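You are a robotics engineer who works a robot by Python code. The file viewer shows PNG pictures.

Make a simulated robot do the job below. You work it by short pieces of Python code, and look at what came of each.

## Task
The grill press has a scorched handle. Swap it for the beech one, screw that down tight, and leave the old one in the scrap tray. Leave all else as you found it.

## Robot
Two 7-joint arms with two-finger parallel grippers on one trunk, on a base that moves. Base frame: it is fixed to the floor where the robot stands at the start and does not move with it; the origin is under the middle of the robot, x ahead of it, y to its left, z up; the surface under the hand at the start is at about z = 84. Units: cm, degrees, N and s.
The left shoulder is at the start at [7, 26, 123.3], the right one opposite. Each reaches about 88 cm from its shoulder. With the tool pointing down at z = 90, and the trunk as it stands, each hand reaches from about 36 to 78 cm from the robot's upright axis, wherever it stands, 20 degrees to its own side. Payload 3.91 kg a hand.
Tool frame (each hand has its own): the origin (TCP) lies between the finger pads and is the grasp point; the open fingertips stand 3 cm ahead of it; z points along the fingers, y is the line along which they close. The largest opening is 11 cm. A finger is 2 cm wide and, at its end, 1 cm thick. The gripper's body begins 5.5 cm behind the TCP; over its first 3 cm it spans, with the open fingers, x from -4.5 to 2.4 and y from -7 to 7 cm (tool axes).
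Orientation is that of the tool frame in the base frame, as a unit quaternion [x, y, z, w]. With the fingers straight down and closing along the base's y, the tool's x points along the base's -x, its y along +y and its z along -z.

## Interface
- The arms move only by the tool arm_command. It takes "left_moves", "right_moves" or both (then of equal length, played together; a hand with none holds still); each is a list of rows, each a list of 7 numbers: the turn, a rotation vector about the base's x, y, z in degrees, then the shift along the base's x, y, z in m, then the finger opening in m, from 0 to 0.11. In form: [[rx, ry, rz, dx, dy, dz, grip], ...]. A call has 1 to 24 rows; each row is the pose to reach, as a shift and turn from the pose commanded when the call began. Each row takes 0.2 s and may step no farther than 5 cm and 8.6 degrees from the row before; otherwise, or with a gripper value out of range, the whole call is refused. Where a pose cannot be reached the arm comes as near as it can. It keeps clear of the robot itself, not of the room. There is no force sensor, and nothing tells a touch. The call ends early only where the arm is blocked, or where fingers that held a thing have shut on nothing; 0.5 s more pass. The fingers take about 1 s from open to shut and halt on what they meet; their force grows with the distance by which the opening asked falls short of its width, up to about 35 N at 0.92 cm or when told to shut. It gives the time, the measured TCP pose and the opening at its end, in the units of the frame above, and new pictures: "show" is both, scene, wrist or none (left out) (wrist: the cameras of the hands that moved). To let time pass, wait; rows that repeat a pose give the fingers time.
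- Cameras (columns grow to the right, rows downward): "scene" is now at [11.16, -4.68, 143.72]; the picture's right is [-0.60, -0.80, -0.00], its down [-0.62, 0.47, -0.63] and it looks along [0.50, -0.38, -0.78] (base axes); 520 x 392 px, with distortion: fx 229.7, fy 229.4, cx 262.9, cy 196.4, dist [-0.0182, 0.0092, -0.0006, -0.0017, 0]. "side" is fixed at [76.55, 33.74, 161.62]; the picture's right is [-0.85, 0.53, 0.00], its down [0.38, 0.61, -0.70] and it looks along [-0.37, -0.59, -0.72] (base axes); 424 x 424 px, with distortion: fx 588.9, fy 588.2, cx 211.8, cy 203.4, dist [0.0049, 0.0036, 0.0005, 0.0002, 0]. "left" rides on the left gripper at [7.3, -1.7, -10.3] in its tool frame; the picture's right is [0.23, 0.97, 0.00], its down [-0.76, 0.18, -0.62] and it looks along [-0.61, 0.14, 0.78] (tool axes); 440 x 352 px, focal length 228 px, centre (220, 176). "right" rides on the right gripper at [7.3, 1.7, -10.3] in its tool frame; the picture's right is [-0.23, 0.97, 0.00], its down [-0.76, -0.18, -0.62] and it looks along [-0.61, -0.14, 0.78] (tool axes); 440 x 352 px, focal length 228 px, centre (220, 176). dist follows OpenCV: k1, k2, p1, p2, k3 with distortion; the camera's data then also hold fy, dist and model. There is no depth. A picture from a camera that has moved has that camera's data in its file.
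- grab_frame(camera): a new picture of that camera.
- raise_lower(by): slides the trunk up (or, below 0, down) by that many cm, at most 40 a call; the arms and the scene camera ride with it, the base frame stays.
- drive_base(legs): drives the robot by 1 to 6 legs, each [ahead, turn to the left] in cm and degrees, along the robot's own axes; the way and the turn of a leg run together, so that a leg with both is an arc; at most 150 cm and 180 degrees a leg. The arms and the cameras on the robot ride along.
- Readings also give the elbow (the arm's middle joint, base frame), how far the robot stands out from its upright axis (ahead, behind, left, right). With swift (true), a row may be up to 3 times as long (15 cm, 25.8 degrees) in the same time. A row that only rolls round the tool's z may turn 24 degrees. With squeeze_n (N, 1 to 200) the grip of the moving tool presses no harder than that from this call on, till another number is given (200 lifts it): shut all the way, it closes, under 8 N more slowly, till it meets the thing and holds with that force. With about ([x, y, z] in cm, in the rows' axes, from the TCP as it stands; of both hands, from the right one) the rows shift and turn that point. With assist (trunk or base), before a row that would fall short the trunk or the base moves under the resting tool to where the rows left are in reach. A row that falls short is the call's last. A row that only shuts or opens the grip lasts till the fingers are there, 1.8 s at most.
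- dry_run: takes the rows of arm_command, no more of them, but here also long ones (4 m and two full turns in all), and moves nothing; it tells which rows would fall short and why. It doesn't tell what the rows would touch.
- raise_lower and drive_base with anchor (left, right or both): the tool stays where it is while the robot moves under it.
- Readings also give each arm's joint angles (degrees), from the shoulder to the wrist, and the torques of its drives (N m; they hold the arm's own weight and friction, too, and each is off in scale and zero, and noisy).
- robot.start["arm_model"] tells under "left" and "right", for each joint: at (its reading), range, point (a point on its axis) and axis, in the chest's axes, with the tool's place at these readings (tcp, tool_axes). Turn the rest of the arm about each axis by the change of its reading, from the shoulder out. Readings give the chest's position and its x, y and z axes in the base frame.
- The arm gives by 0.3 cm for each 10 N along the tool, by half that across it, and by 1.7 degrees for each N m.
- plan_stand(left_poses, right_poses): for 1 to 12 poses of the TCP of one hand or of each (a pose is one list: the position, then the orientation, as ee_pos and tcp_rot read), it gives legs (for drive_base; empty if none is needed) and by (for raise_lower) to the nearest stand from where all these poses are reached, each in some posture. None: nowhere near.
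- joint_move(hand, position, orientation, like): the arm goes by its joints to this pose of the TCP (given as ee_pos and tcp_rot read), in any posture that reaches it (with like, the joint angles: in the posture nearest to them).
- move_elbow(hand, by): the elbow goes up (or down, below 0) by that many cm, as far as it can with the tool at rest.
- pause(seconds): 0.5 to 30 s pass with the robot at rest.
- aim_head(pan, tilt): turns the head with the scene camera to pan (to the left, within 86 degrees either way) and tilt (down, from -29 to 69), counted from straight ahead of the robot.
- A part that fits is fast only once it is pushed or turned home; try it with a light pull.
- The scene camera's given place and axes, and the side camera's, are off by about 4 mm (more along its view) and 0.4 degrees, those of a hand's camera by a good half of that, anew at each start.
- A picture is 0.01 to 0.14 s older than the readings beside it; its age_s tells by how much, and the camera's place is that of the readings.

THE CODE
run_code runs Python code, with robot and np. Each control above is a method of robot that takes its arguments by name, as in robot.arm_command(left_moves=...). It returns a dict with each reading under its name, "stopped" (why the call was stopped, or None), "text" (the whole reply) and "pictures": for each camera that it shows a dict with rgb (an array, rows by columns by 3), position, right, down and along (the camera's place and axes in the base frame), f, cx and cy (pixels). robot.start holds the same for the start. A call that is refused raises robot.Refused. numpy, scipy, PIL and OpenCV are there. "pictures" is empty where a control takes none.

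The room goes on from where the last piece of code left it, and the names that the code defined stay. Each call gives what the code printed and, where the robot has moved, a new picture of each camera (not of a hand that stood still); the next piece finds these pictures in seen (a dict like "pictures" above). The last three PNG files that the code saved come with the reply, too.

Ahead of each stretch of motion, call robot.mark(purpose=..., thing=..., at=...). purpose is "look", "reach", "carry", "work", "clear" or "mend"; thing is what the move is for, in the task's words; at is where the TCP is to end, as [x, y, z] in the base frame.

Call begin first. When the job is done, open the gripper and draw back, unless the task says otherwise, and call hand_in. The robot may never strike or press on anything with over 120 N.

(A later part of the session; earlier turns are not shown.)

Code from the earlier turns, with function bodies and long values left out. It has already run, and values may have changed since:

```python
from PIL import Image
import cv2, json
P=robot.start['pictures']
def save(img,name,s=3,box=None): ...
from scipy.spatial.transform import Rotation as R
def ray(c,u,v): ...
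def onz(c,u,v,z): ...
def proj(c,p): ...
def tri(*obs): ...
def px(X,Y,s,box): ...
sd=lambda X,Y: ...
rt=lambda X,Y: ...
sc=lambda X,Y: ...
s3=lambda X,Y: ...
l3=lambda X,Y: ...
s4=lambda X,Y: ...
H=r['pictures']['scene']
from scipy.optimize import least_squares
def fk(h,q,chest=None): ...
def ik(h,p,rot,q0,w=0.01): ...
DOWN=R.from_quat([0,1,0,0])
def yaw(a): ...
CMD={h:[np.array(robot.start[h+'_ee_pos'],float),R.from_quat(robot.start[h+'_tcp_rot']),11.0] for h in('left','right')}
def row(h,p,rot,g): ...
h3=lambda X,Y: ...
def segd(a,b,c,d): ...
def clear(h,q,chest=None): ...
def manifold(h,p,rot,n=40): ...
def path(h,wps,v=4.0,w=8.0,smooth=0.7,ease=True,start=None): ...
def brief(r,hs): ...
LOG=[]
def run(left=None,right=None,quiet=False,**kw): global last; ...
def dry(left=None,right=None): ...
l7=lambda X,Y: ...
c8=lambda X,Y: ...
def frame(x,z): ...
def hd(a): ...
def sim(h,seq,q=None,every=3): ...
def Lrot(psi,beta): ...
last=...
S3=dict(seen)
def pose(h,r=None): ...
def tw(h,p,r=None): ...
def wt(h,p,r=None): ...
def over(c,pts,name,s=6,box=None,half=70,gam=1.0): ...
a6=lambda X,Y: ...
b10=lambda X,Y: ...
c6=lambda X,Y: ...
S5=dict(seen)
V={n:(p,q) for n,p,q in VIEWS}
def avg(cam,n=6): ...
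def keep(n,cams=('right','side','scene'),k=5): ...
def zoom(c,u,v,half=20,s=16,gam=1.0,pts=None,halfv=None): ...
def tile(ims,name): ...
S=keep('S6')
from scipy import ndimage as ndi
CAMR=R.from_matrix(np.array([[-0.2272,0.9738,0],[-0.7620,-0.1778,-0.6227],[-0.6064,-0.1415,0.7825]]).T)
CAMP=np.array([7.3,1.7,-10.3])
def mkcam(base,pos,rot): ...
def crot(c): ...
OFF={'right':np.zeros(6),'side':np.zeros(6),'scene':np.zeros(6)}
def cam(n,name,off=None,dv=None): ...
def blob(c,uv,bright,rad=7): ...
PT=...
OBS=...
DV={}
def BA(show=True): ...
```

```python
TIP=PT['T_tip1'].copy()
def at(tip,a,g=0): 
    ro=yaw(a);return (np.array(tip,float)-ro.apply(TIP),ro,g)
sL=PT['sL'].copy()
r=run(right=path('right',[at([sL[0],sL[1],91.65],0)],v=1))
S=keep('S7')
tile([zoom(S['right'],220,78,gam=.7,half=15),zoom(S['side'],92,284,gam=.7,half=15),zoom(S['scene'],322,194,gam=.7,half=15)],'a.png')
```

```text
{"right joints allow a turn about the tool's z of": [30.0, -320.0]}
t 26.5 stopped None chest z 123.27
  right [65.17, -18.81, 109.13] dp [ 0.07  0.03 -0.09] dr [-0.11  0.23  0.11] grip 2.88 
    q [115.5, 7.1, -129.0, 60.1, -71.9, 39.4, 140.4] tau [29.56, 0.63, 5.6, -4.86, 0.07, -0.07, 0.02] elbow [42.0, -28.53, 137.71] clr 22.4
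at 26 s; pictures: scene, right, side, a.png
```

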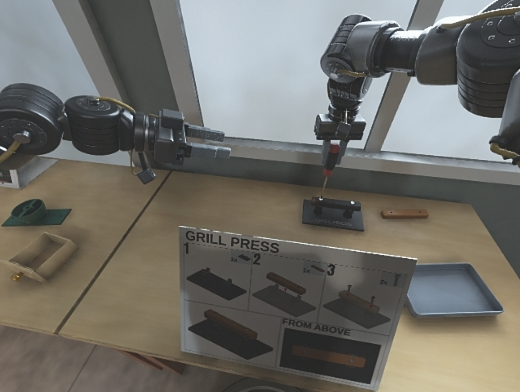

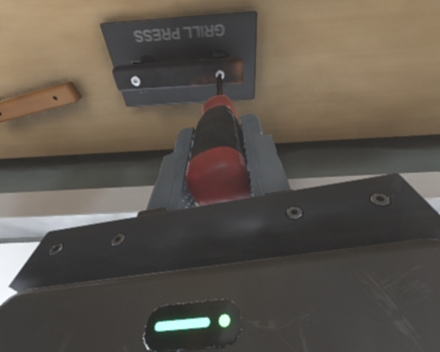

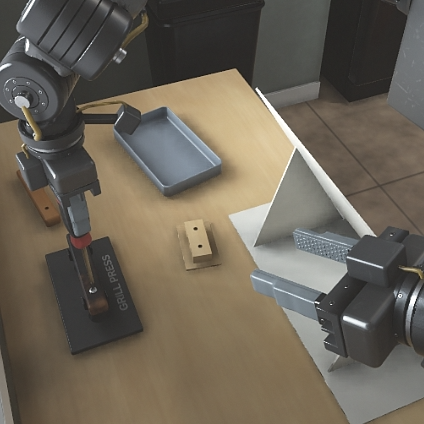

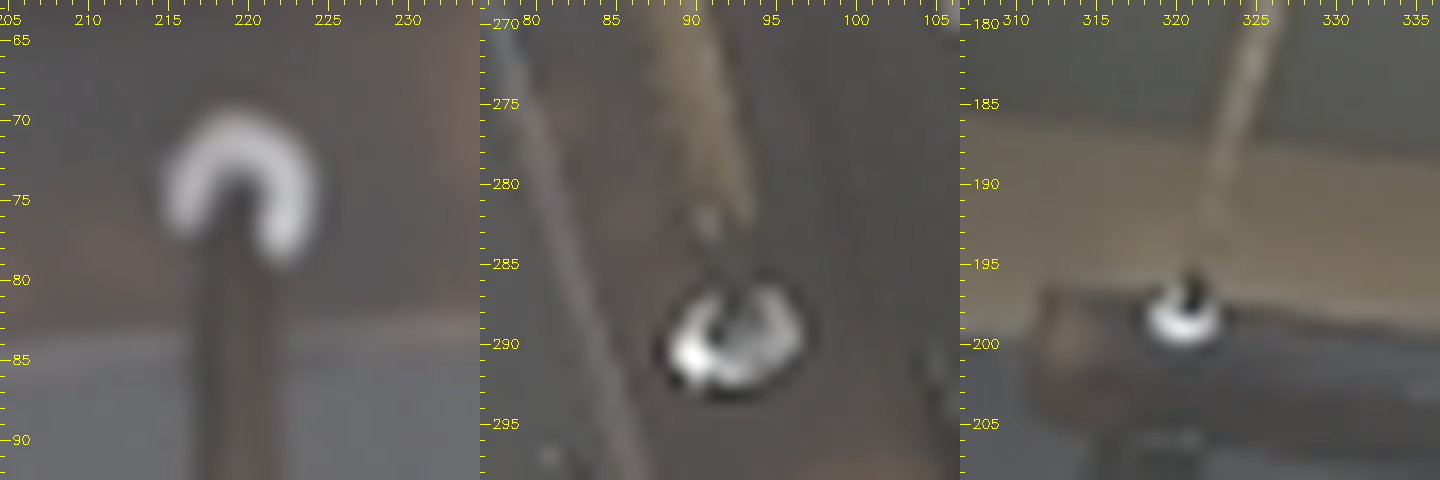

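```python
def est(h='right',r=None):
    r=last if r is None else r
    p,ro,_,_=fk(h,r[h+'_joint angles'],np.array([0.04,-0.02,r['chest position'][2]]))
    return p,ro
def st(tag=''):
    p,ro=est();a,b=pose('right');cy=np.degrees((CMD['right'][1]*DOWN.inv()).as_rotvec())[2]
    print(tag,'cmd tip',CMD['right'][0]+CMD['right'][1].apply(TIP),'fk tip',p+ro.apply(TIP),'rd z %.2f'%(a+b.apply(TIP))[2],'lag %.1f'%np.degrees((b*CMD['right'][1].inv()).as_rotvec())[2],'j7',last['right_joint angles'][6],'tau',last['right_joint torques'],'g',last['right_grip_width'])
_run=run
def run(left=None,right=None,quiet=False,**kw):
    global last
    seq={h:s for h,s in(('left',left),('right',right)) if s}
    n=max(len(s) for s in seq.values())
    for h in seq: seq[h]=list(seq[h])+[seq[h][-1]]*(n-len(seq[h]))
    for i in range(0,n,24):
        args={h+'_moves':[row(h,*x) for x in s[i:i+24]] for h,s in seq.items()}
        r=robot.arm_command(**args,**kw);last=r;LOG.append({k:v for k,v in r.items() if k!='pictures'})
        for h,s in seq.items(): CMD[h]=list(s[i:i+24][-1])
        extra=[k for k in r if k not in robot.start and 'joints allow' not in k]
        if extra: print({k:r[k] for k in extra})
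        if r['stopped']:
            print('STOPPED',r['text'])
            for h in seq: CMD[h][0]=np.array(r[h+'_ee_pos']);CMD[h][1]=R.from_quat(r[h+'_tcp_rot'])
            raise RuntimeError('stopped')
    if not quiet: brief(r,seq)
    return r
def turn(s,z0,z1,a0,a1,step=8.0):
    n=max(1,int(np.ceil(abs(a1-a0)/step)))
    return [at([s[0],s[1],z0+(z1-z0)*k/n],a0+(a1-a0)*k/n) for k in range(1,n+1)]
def look(n,s,half=15):
    S=keep(n)
    tile([zoom(S[c],*(proj(cam(n,c),s)-[0,4 if c!='right' else -3]),gam=.7,half=half,s=240//half) for c in('right','side','scene')],'a.png')
st('free')
robot.mark(purpose="work",thing="left screw",at=at([sL[0],sL[1],90.8],0)[0].tolist())
run(right=[at([sL[0],sL[1],91.25],0),at([sL[0],sL[1],90.85],0)],quiet=True);st('pressed')
run(right=turn(sL,90.85,90.75,0,32),quiet=True);st('32')
look('S8',sL)
```

```text
free cmd tip [ 64.91 -18.83  91.65] fk tip [ 64.88 -18.9   91.56] rd z 91.56 lag 0.1 j7 140.4 tau [29.56, 0.63, 5.6, -4.86, 0.07, -0.07, 0.02] g 2.88
pressed cmd tip [ 64.91 -18.83  90.85] fk tip [ 65.07 -18.83  91.25] rd z 91.21 lag 0.0 j7 140.8 tau [22.7, -1.35, 3.79, -3.65, 0.09, -0.01, 0.04] g 2.88
32 cmd tip [ 64.91 -18.83  90.75] fk tip [ 65.02 -18.93  91.26] rd z 91.20 lag -0.3 j7 113.3 tau [21.97, -1.91, 4.41, -3.39, 0.43, 0.1, 0.0] g 2.88
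at 28 s; pictures: scene, right, side, a.png
```

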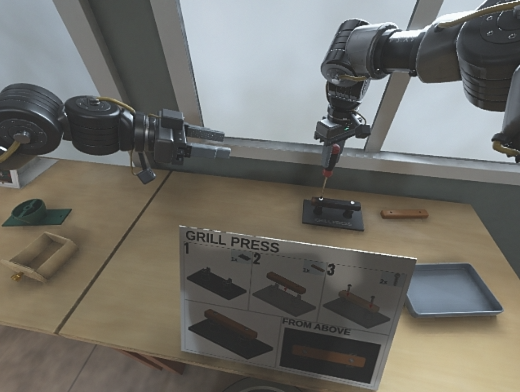

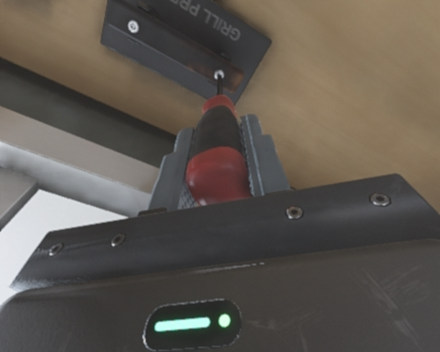

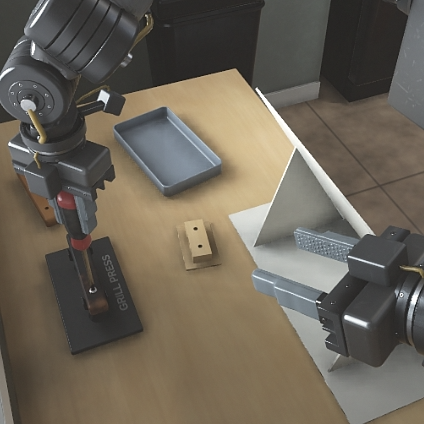

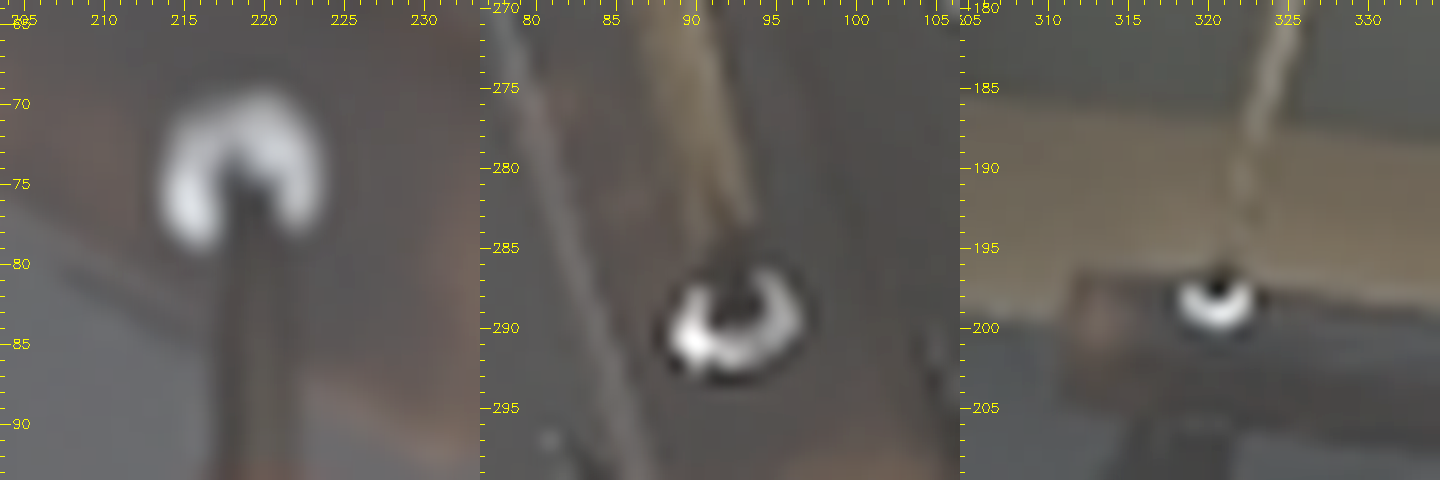

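```python
for a0,a1 in((32,64),(64,96)):
    run(right=turn(sL,90.75,90.75,a0,a1),quiet=True);st(str(a1))
look('S9',sL)
```

```text
64 cmd tip [ 64.91 -18.83  90.75] fk tip [ 65.13 -19.01  91.27] rd z 91.17 lag 0.2 j7 80.9 tau [23.34, -1.15, 4.65, -3.79, 0.41, 0.46, 0.07] g 2.88
96 cmd tip [ 64.91 -18.83  90.75] fk tip [ 65.23 -19.11  91.23] rd z 91.16 lag -0.2 j7 50.4 tau [21.72, -1.38, 4.97, -3.34, 0.43, 1.21, -0.07] g 2.88
at 31 s; pictures: scene, right, side, a.png
```

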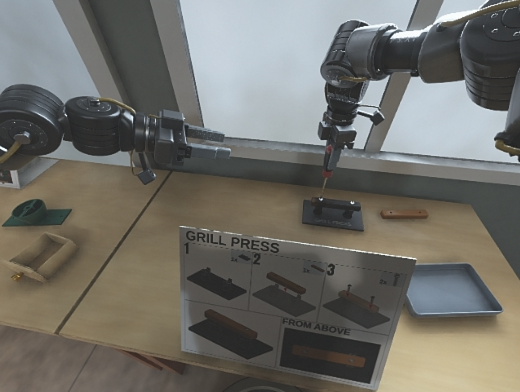

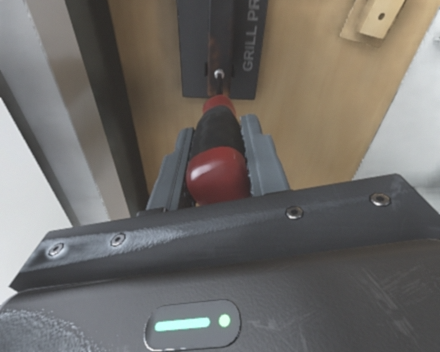

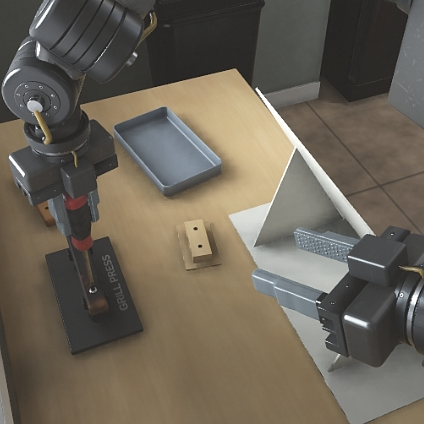

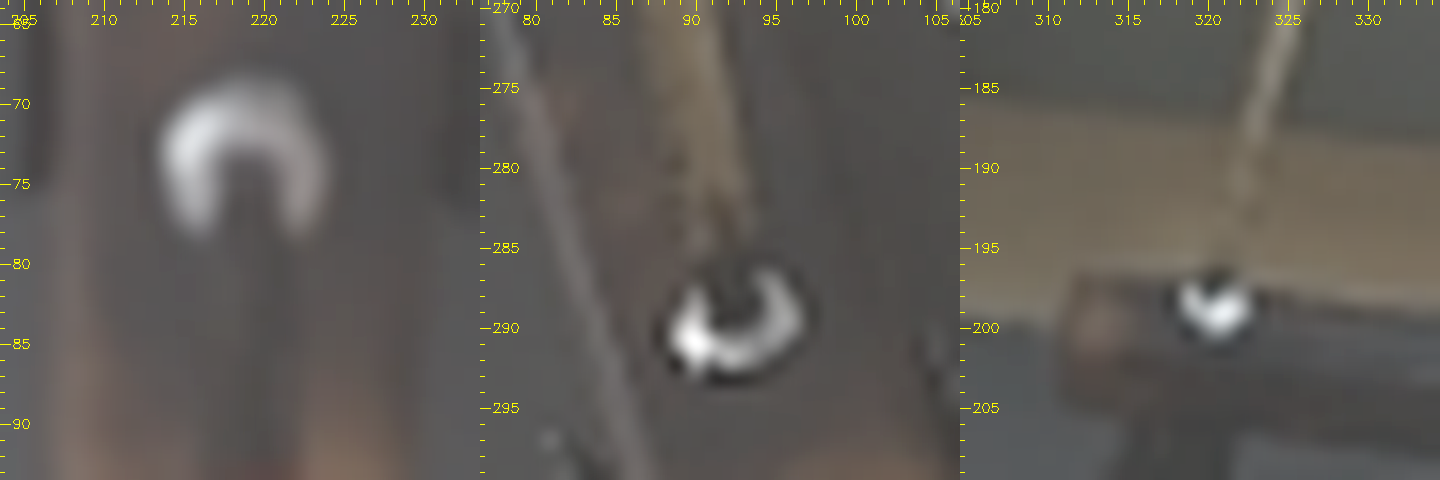

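```python
save(V['S9'][0]['right'],'a.png',3);save(V['S6'][0]['right'],'b.png',3);save(V['S9'][0]['scene'],'c.png',5,(180,60,480,240))
```

```text
at 31 s; pictures: a.png, b.png, c.png
```

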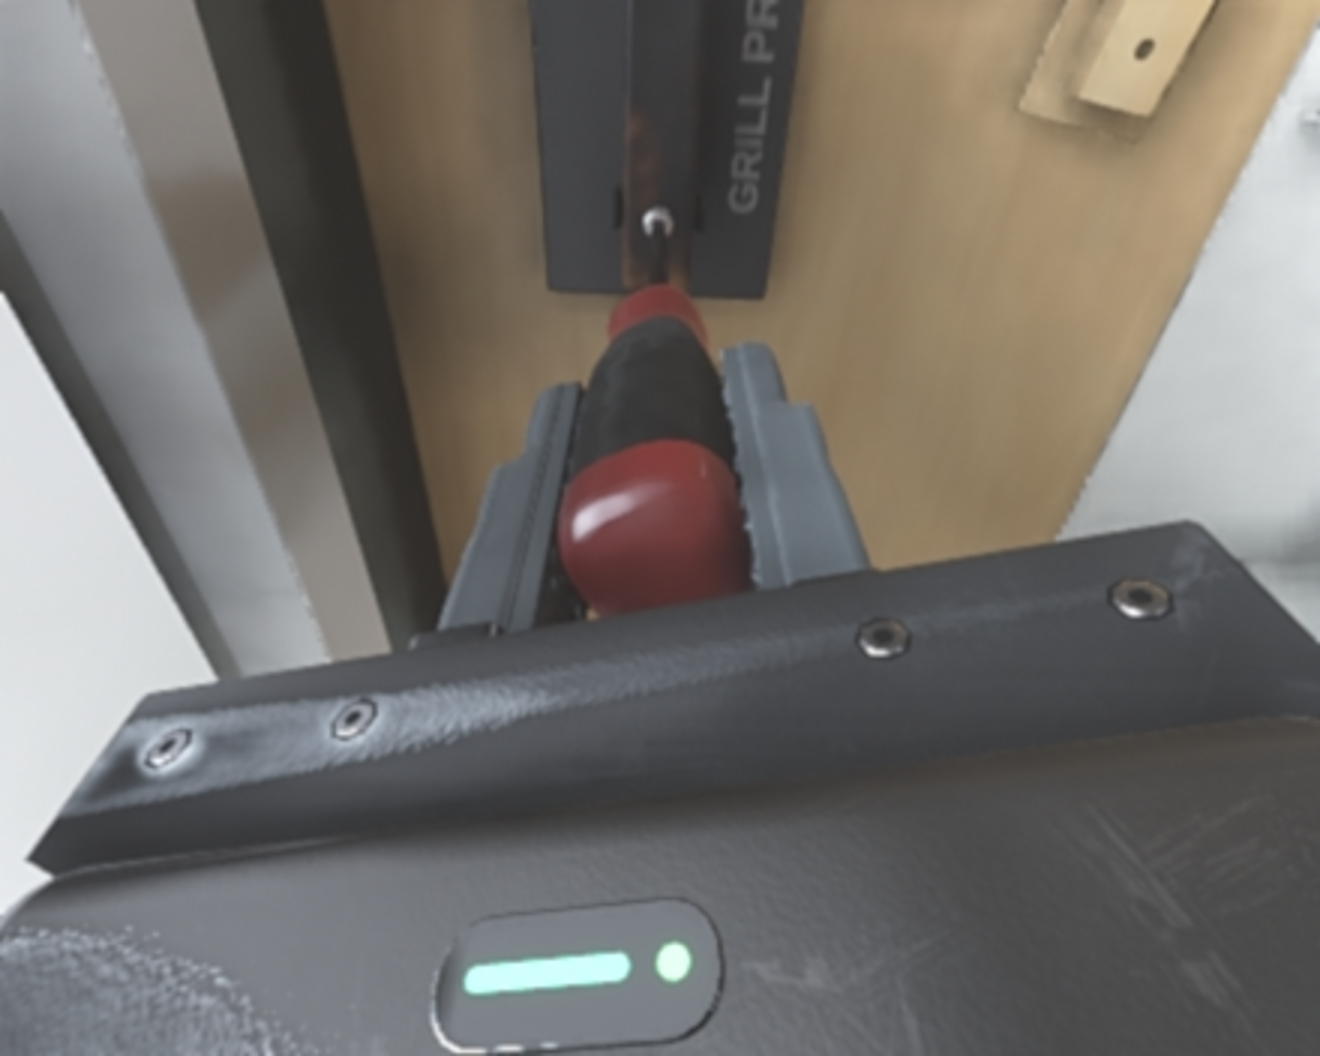

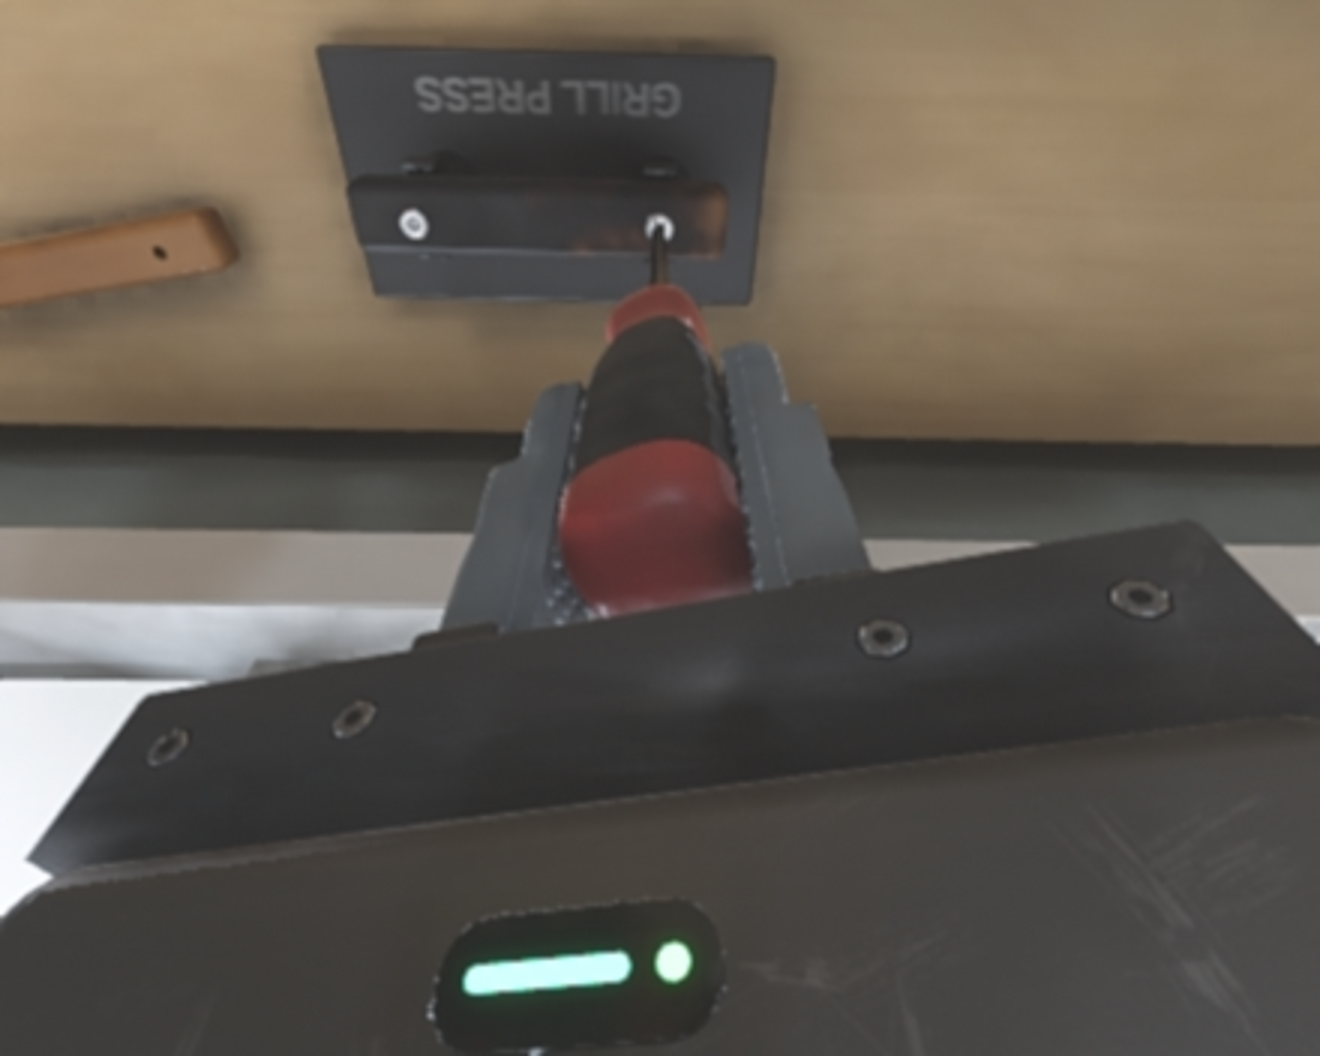

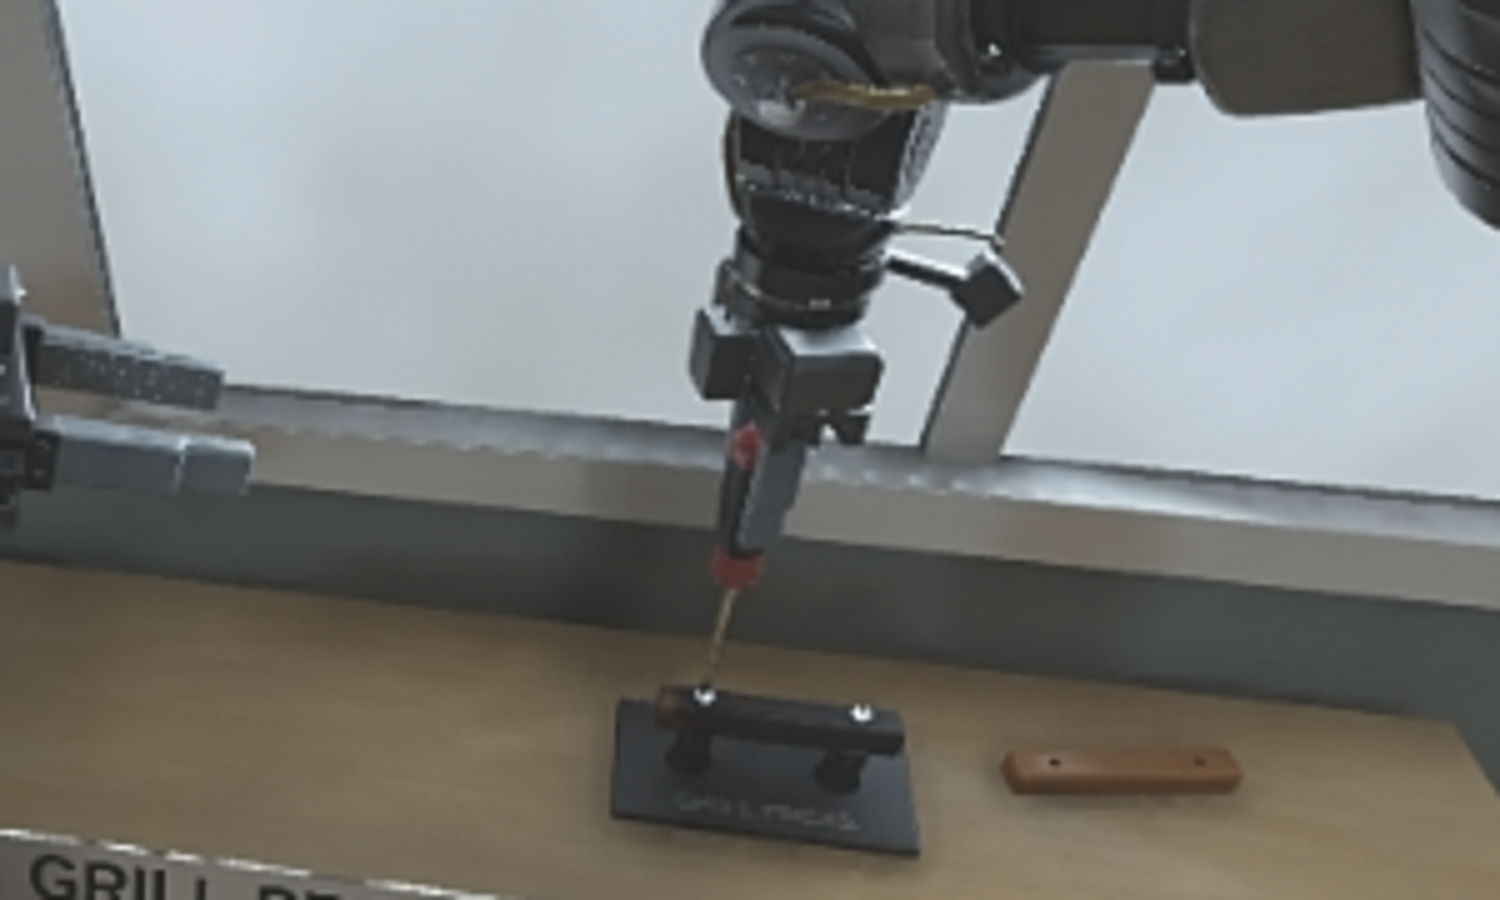

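```python
def plane(c,a,b):
    o,d1=ray(c,*a);_,d2=ray(c,*b);return o,np.cross(d1,d2)
def hit(c,uv,pl):
    o,d=ray(c,*uv);return o+d*((pl[0]-o)@pl[1])/(d@pl[1])
cr=cam('S9','right');cs_=cam('S9','scene')
pl_=plane(cr,px(72,0,3,(0,0)),px(320,660,3,(0,0)))
print('sill front',[hit(cs_,px(X,Y,5,(180,60)),pl_) for X,Y in((400,437),(950,492),(1400,535))])
pl_=plane(cr,px(0,215,3,(0,0)),px(240,675,3,(0,0)))
print('glass',[hit(cs_,px(X,Y,5,(180,60)),pl_) for X,Y in((400,402),(1050,460))])
print('mullion',tri((cs_,*px(998,463,5,(180,60))),(cam('S6','right'),*px(252,660,3,(0,0)))))
print('cam outer',wt('right',tri((cs_,*px(1025,293,5,(180,60))),(cam('S9','side'),36,45))[0]), wt('right',hit(cs_,px(1025,293,5,(180,60)),(tw('right',[0,2,0]),CMD['right'][1].apply([0,1,0])))))
```

```text
sill front [array([82.21,  0.97, 99.72]), array([ 74.9 , -35.34, 100.22]), array([ 69.39, -61.69, 100.9 ])]
glass [array([ 84.6 ,   0.97, 101.06]), array([ 76.6 , -42.15, 101.58])]
mullion (array([ 78.83, -40.1 ,  99.8 ]), [0.03, 0.03])
cam outer [  9.81   4.13 -13.99] [ 10.25   1.85 -10.62]
at 31 s; pictures: none, as the robot has not moved
```

```python
TIP=np.array([0,0,17.57]);sL=np.array([65.15,-18.87,91.25])
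run(right=turn(sL,90.75,90.75,96,192,16),quiet=True,swift=True);st('192');keep('S10')
run(right=turn(sL,90.75,90.75,192,300,18),quiet=True,swift=True);st('300')
look('S11',sL);print(last['right_joint angles'],last['right_elbow'])
```

```text
192 cmd tip [ 65.15 -18.87  90.75] fk tip [ 65.27 -18.96  91.18] rd z 91.23 lag -0.2 j7 -48.1 tau [21.34, -0.74, 4.93, -3.14, 0.42, 0.34, -0.04] g 2.88
300 cmd tip [ 65.15 -18.87  90.75] fk tip [ 65.29 -18.88  91.19] rd z 91.28 lag -0.0 j7 -151.9 tau [21.68, -1.47, 3.54, -3.87, 0.07, 0.46, -0.03] g 2.88
[118.4, 5.9, -137.3, 64.6, -61.1, 43.4, -151.9] [41.42, -27.8, 139.61]
at 34 s; pictures: scene, right, side, a.png
```

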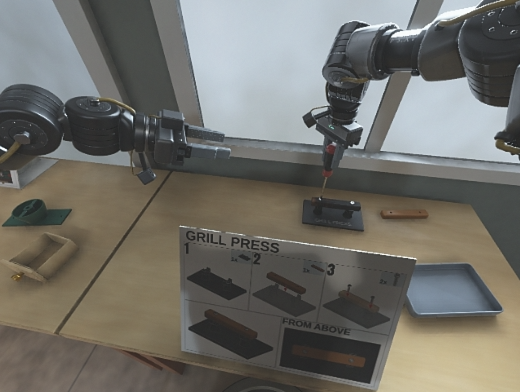

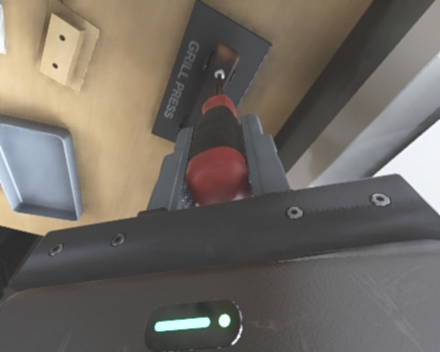

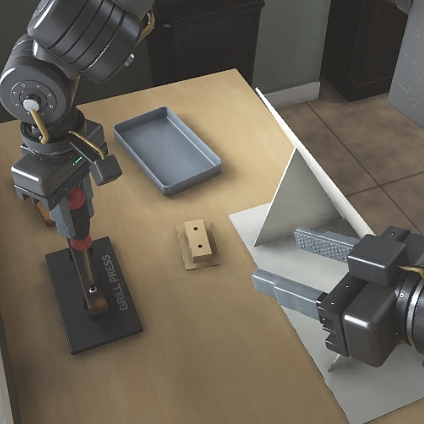

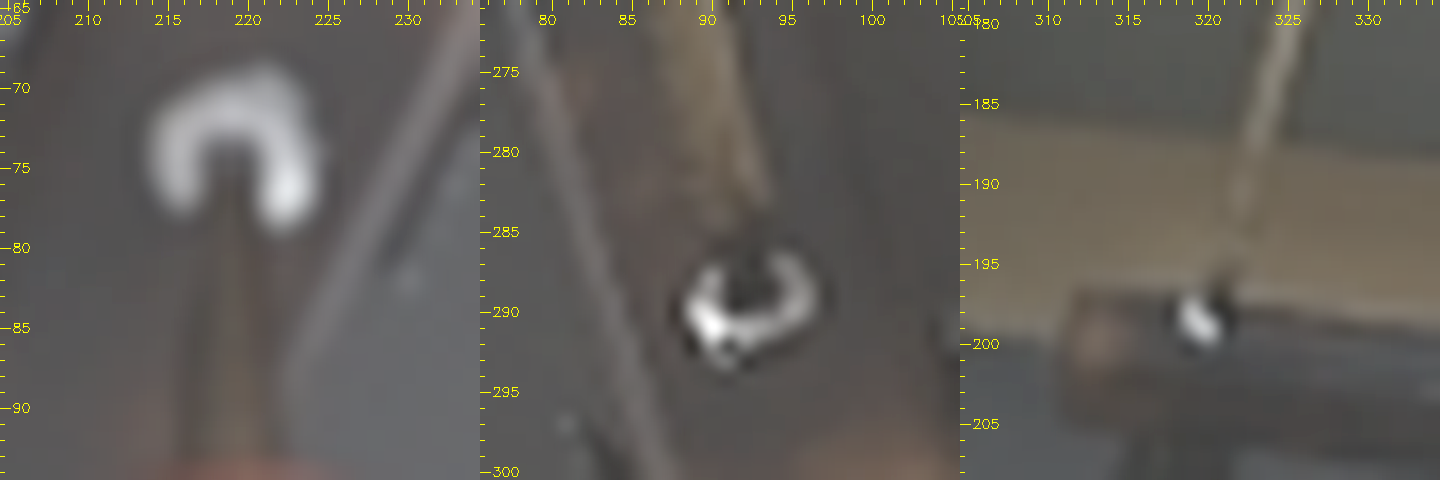

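```python
ns=['S6','S7','S8','S9','S10','S11']
a=np.hstack([zoom(V[n][0]['side'],92,287,half=8,halfv=12,s=16,gam=.7) for n in ns])
b=np.hstack([zoom(V[n][0]['scene'],321,197,half=8,s=16,gam=.7) for n in ns])
c=np.hstack([zoom(V[n][0]['right'],219,75,half=8,s=16,gam=.7) for n in ns])
Image.fromarray(np.vstack([a,b,c])).save('a.png')
np.set_printoptions(linewidth=200)
for n in ('S6','S8','S11'): print(n);print(V[n][0]['side']['rgb'][284:295,87:99].mean(2).astype(int))
```

```text
S6
[[ 54  54  54  53  52  50  51  49  50  51  49  48]
 [ 54  56  56  55  52  48  48  48  48  49  50  50]
 [ 55  57  57  53  45  47  56  50  44  48  49  49]
 [ 56  57  51  47 115 138 129 123  89  39  45  50]
 [ 56  54  50 117 125  85 196 247 153  74  42  49]
 [ 54  47  89 142  97  84 146 118 130 118  45  48]
 [ 52  43 165 207  85  83 102 121 140 115  49  49]
 [ 50  41 168 255 185 134 131 110 105  55  47  51]
 [ 50  44  49 154 108 147 123  78  47  45  52  52]
 [ 50  51  43  65  33  34  35  38  46  52  53  51]
 [ 50  52  50  51  49  49  51  52  53  53  51  52]]
S8
[[ 52  52  53  65  58  44  45  45  47  47  47  47]
 [ 53  53  52  60  48  40  40  45  46  48  47  47]
 [ 54  55  55  53  41  37  37  48  45  45  47  47]
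 [ 55  55  51  49  40  37  36  79  86  40  45  48]
 [ 55  52  48 118  66  35  34  54 121  71  41  47]
 [ 53  47  85 153  57  29  30  47 126 110  43  47]
 [ 51  42 153 210  79  64  65  95 133 110  47  46]
 [ 50  41 163 255 192 140 124 108 108  53  45  48]
 [ 49  43  48 153 108 148 119  78  47  42  49  49]
 [ 50  50  43  65  32  34  35  39  44  50  50  50]
 [ 51  51  50  50  48  48  49  50  51  51  51  49]]
S11
[[ 52  51  54  62  58  46  44  46  47  47  47  47]
 [ 53  53  51  52  50  42  41  45  45  47  48  47]
 [ 54  55  55  43  38  39  39  51  46  45  47  47]
 [ 53  54  51  62  48  38  37  77  88  50  45  47]
 [ 55  51  64 119  50  37  36  54  95  76  43  47]
 [ 53  46 109 112  45  31  35  48 102  99  42  46]
 [ 51  43 174 193  75  55  69  83 128  90  45  47]
 [ 50  41 108 255 173 147 129 102  74  51  47  48]
 [ 51  45  37 134  61 103  69  47  40  46  50  49]
 [ 51  51  45  73  83  41  40  43  47  51  50  49]
 [ 49  51  49  48  48  48  50  51  51  51  50  49]]
at 34 s; pictures: a.png
```

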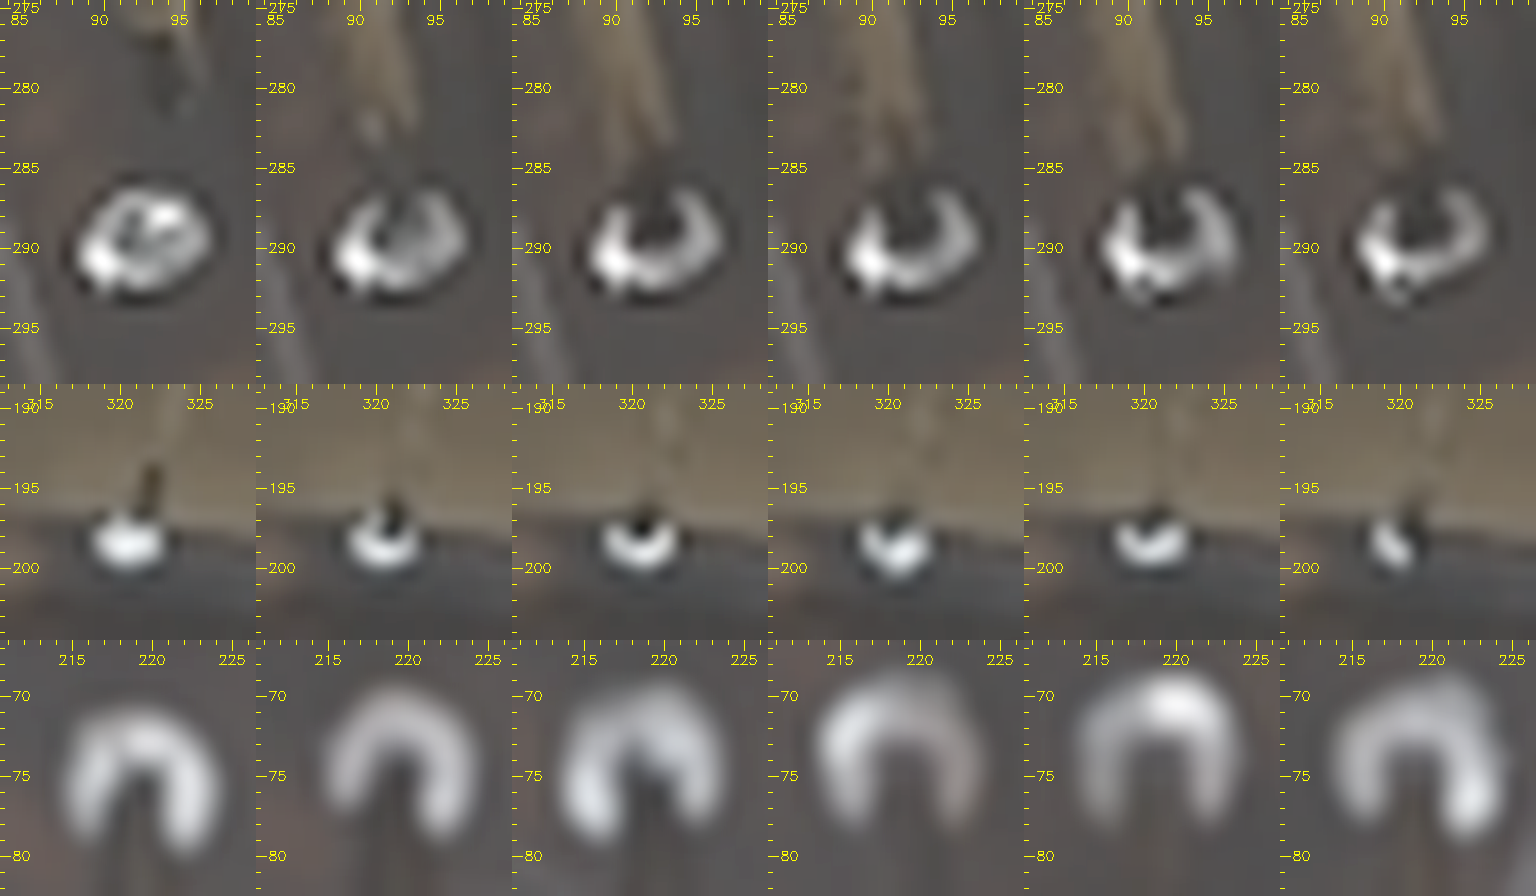

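```python
def tipz():
    p,ro=est();a,b=pose('right');return 0.6*(p+ro.apply(TIP))[2]+0.4*(a+b.apply(TIP))[2]
def stroke(s,z,a0,a1,dz=0.0,press=0.4,lift=0.75,first=False):
    """z: contact height of the tip at the start"""
    if not first:
        seq=[at([s[0],s[1],z+lift],a1)]+turn(s,z+lift,z+lift,a1,a0,23.5)+[at([s[0],s[1],z+0.15],a0),at([s[0],s[1],z-press],a0)]
        run(right=seq,quiet=True);st(' set')
    run(right=turn(s,z-press,z-press+dz,a0,a1,20),quiet=True,swift=True);st('turn')
    return tipz()
sL=np.array([65.2,-18.88,91.25])
z=91.22
z=stroke(sL,z,0,300,0.05);keep('S12')
z=stroke(sL,z,0,300,0.05);look('S13',sL)
```

```text
set cmd tip [ 65.2  -18.88  90.82] fk tip [ 65.25 -18.84  91.32] rd z 91.33 lag -0.3 j7 138.8 tau [22.85, 0.23, 3.74, -3.77, 0.25, 0.13, -0.03] g 2.88
turn cmd tip [ 65.2  -18.88  90.87] fk tip [ 65.25 -18.93  91.34] rd z 91.31 lag -0.2 j7 -152.8 tau [23.24, 0.61, 4.07, -4.12, 0.22, -0.05, 0.01] g 2.88
 set cmd tip [ 65.2  -18.88  90.93] fk tip [ 65.41 -18.93  91.28] rd z 91.48 lag -0.3 j7 140.4 tau [22.97, -1.25, 3.85, -3.54, 0.14, 0.24, -0.03] g 2.88
turn cmd tip [ 65.2  -18.88  90.98] fk tip [ 65.32 -18.98  91.33] rd z 91.42 lag -0.6 j7 -151.1 tau [23.76, -0.6, 3.36, -4.53, 0.1, -0.12, -0.02] g 2.88
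at 48 s; pictures: scene, side, a.png
```

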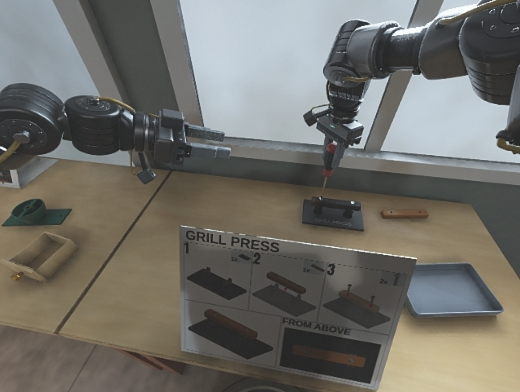

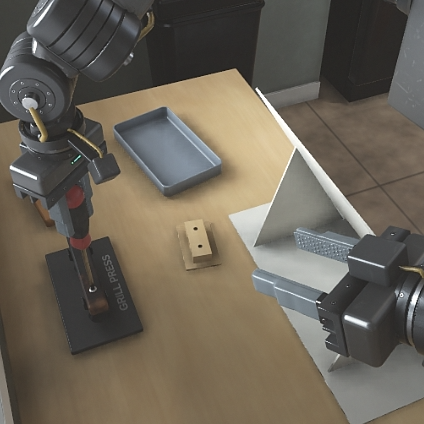

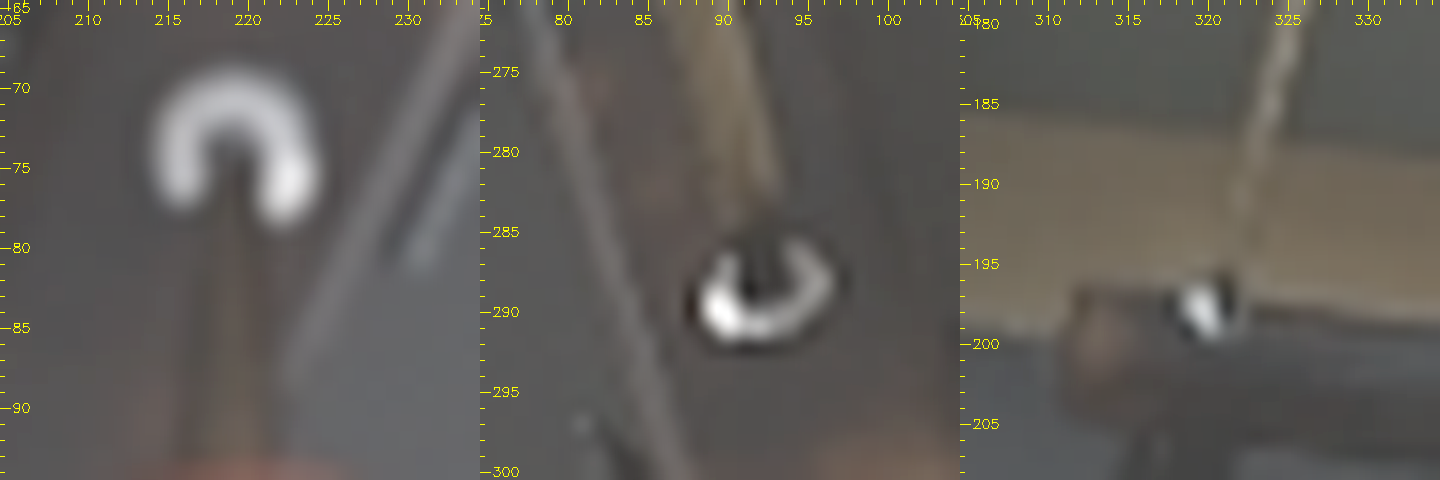

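```python
def headuv(s,n=3,thr=85,rad=9):
    c=avg('side',n);u,v=proj(cam('S6','side'),s).round().astype(int)
    w=c['rgb'][v-rad:v+rad+1,u-rad:u+rad+1,2].astype(float)
    W=cv2.resize(w,None,fx=8,fy=8,interpolation=cv2.INTER_CUBIC)
    m=(W>thr).astype(np.uint8);lab,k=ndi.label(m)
    if k==0: return np.array([np.nan]*2),c
    big=1+np.argmax(ndi.sum(W,lab,range(1,k+1)));pts=np.argwhere(lab==big)[:,::-1]
    M=cv2.moments(cv2.convexHull(pts.astype(np.int32)))
    return np.array([u-rad+(M['m10']/M['m00']+.5)/8-.5,v-rad+(M['m01']/M['m00']+.5)/8-.5]),c
def back(s,z,a1,a0,lift=0.8):
    run(right=[at([s[0],s[1],z+lift],a1)]+turn(s,z+lift,z+lift,a1,a0,23.5),quiet=True)
def work(s,z,a0,a1,dz,press=0.4,step=20):
    run(right=[at([s[0],s[1],z+0.1],a0),at([s[0],s[1],z-press],a0)]+turn(s,z-press,z-press+dz,a0,a1,step),quiet=True,swift=True);st('turn')
print(proj(cam('S6','side'),[PT['sL'],PT['sL']+[0,0,1]]))
ims=[];z=91.4
for i in range(3):
    back(sL,z,300,0);uv,c=headuv(PT['sL']);print('lifted: head',uv,'rise %.2f'%((289.49-uv[1])/4.1));ims.append(zoom(c,92,285,half=10,halfv=14,gam=.7))
    if 289.49-uv[1]>4.1*(z-91.15+0.35): print('came along');break
    work(sL,z,0,300,0.083);z+=0.083
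ims.append(zoom(avg('side'),92,285,half=10,halfv=14,gam=.7))
tile(ims,'a.png')
```

```text
[[ 92.33 289.5 ]
 [ 91.3  285.41]]
lifted: head [ 92.1  288.79] rise 0.17
turn cmd tip [ 65.2  -18.88  91.08] fk tip [ 65.3  -18.98  91.31] rd z 91.37 lag 0.1 j7 -152.8 tau [22.89, -0.31, 3.24, -4.16, -0.05, 0.33, -0.09] g 2.88
lifted: head [ 92.08 288.32] rise 0.29
turn cmd tip [ 65.2  -18.88  91.17] fk tip [ 65.31 -19.02  91.42] rd z 91.49 lag -0.0 j7 -153.8 tau [23.41, -1.05, 4.15, -4.11, 0.08, 0.06, 0.01] g 2.88
lifted: head [ 92.17 288.56] rise 0.23
turn cmd tip [ 65.2  -18.88  91.25] fk tip [ 65.27 -18.93  91.58] rd z 91.68 lag -0.3 j7 -152.1 tau [22.77, -0.7, 3.73, -3.96, 0.06, -0.08, 0.01] g 2.88
at 70 s; pictures: scene, side, a.png
```

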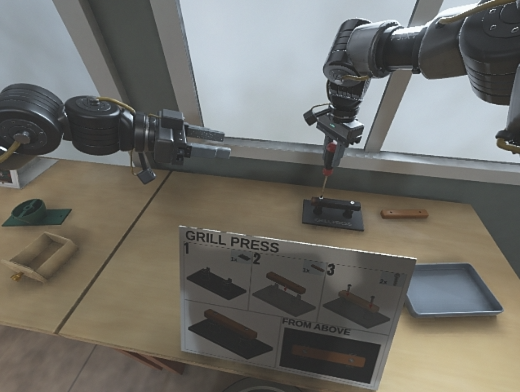

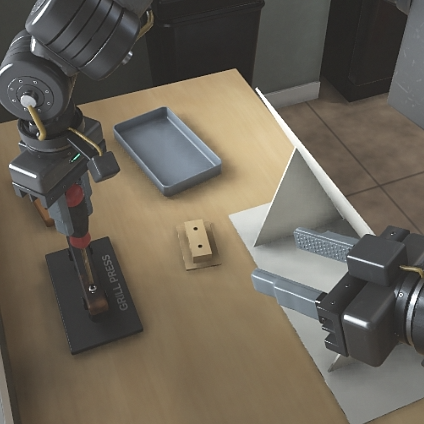

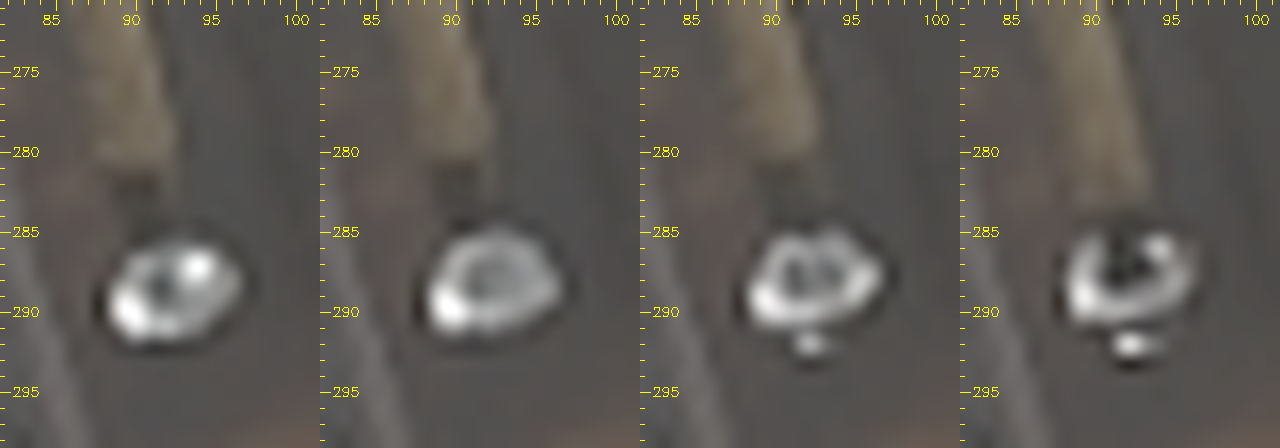

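```python
def ring(c,s,rad=10):
    u,v=proj(cam('S6','side'),s).round().astype(int)
    w=np.clip(c['rgb'][v-rad:v+rad+1,u-rad:u+rad+1,2].astype(float),55,105)-80
    W=cv2.resize(w,None,fx=10,fy=10,interpolation=cv2.INTER_CUBIC)
    k=np.zeros((101,101),np.uint8);f=88.5/np.linalg.norm(s-P['side']['position']);cv2.ellipse(k,(50,50),(int(40*f),int(31*f)),-15,0,360,1,-1)
    C=cv2.filter2D(W,-1,k.astype(float));C=ndi.gaussian_filter(C,3);j,i=np.unravel_index(C.argmax(),C.shape)
    return np.array([u-rad+(i+.5)/10-.5,v-rad+(j+.5)/10-.5])
r0L=ring(V['S6'][0]['side'],PT['sL']);r0R=ring(P['side'],PT['sR']);print(r0L,ring(P['side'],PT['sL']),r0R,ring(H and S3['side'],PT['sR']))
sL=np.array([65.08,-18.86,91.25]);ims=[];z=91.62
for i in range(2):
    back(sL,z,300,0);c=avg('side',4);uv=ring(c,PT['sL']);rise=(r0L[1]-uv[1])/4.1;print('lifted: head',uv,'rise %.2f'%rise);ims.append(zoom(c,92,285,half=10,halfv=14,gam=.7))
    if rise>z-91.15+0.35: print('came along');break
    work(sL,z,0,300,0.083);z+=0.083
    ims.append(zoom(avg('side'),92,285,half=10,halfv=14,gam=.7))
tile(ims,'a.png')
```

```text
[ 92.45 289.55] [ 92.45 289.55] [ 76.75 241.15] [ 76.75 241.15]
lifted: head [ 91.95 287.65] rise 0.46
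turn cmd tip [ 65.08 -18.86  91.3 ] fk tip [ 65.31 -19.04  91.67] rd z 91.70 lag -0.3 j7 -151.9 tau [23.78, -0.86, 3.59, -3.84, -0.11, 0.54, -0.02] g 2.88
lifted: head [ 92.25 287.55] rise 0.49
turn cmd tip [ 65.08 -18.86  91.39] fk tip [ 65.29 -18.93  91.6 ] rd z 91.61 lag -0.2 j7 -152.2 tau [23.9, -0.88, 4.22, -4.37, -0.03, 0.42, -0.01] g 2.88
at 84 s; pictures: scene, side, a.png
```

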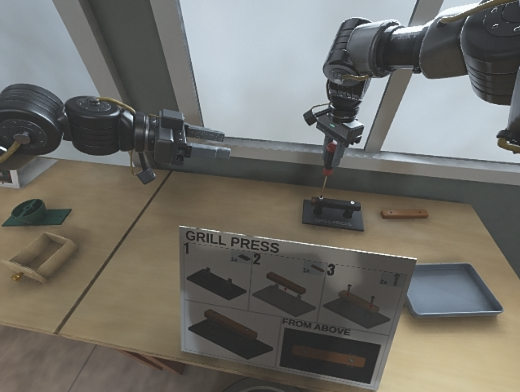

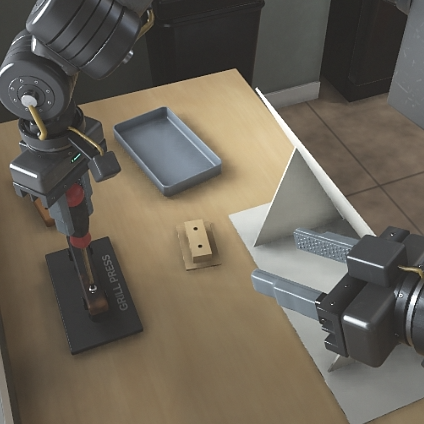

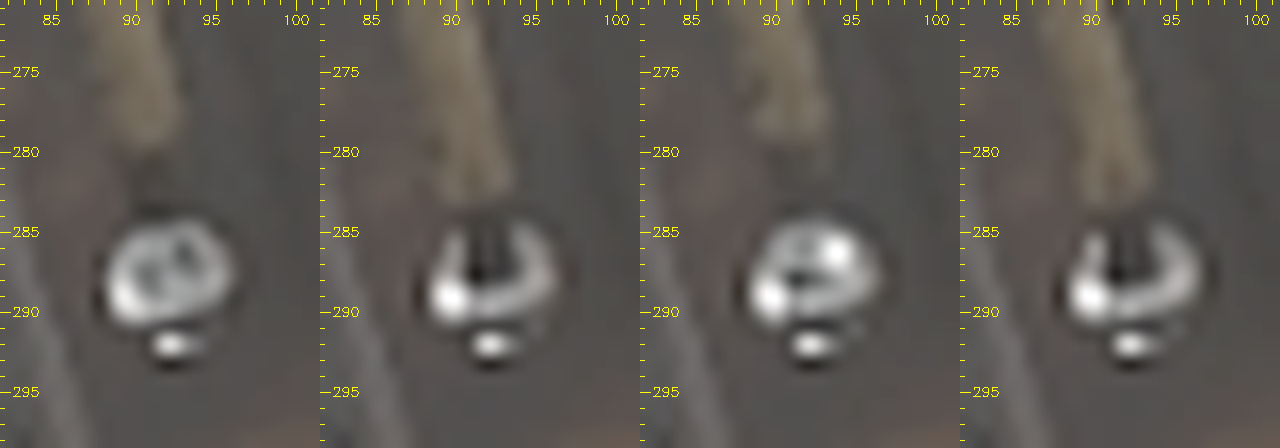

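```python
sL=np.array([65.1,-18.86,91.25]);sR=PT['sR']+(sL-PT['sL']);print(sR)
def hop(s0,z0,s1,z1,a0,a1,top):
    n=int(np.ceil(abs(a1-a0)/23));seq=[at([s0[0],s0[1],z0+0.9],a0)]
    for k in range(1,n+1):
        t=k/n;e=np.clip(t/0.8,0,1);e=e*e*(3-2*e);xy=s0[:2]+(s1[:2]-s0[:2])*e
        zz=np.interp(t,[0,.15,.7,1],[z0+0.9,top,top,z1]);seq.append(at([*xy,zz],a0+(a1-a0)*t))
    return seq
robot.mark(purpose="reach",thing="right screw",at=at([sR[0],sR[1],91.25],0)[0].tolist())
run(right=hop(sL,91.65,sR,91.75,300,0,92.8),swift=True);st('free')
look('S14',sR);c=V['S14'][0]['side'];print(ring(c,PT['sL']))
tile([zoom(c,92,285,half=10,halfv=14,gam=.7),zoom(V['S14'][0]['right'],*proj(cam('S14','right'),sL),half=14,gam=.7)],'b.png')
```

```text
[ 63.46 -28.75  91.23]
t 87.8 stopped None chest z 123.34
  right [63.52, -28.78, 109.23] dp [ 0.06 -0.03 -0.09] dr [-0.11  0.    0.  ] grip 2.88 
    q [116.3, 20.6, -125.1, 67.2, -76.6, 32.1, 132.8] tau [29.19, -2.66, 6.68, -4.35, 0.05, -0.04, -0.04] elbow [40.19, -36.98, 137.64] clr 23.4
free cmd tip [ 63.46 -28.75  91.75] fk tip [ 63.49 -28.76  91.8 ] rd z 91.66 lag 0.0 j7 132.8 tau [29.19, -2.66, 6.68, -4.35, 0.05, -0.04, -0.04] g 2.88
[ 92.25 287.65]
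at 88 s; pictures: scene, right, side, a.png, b.png
```

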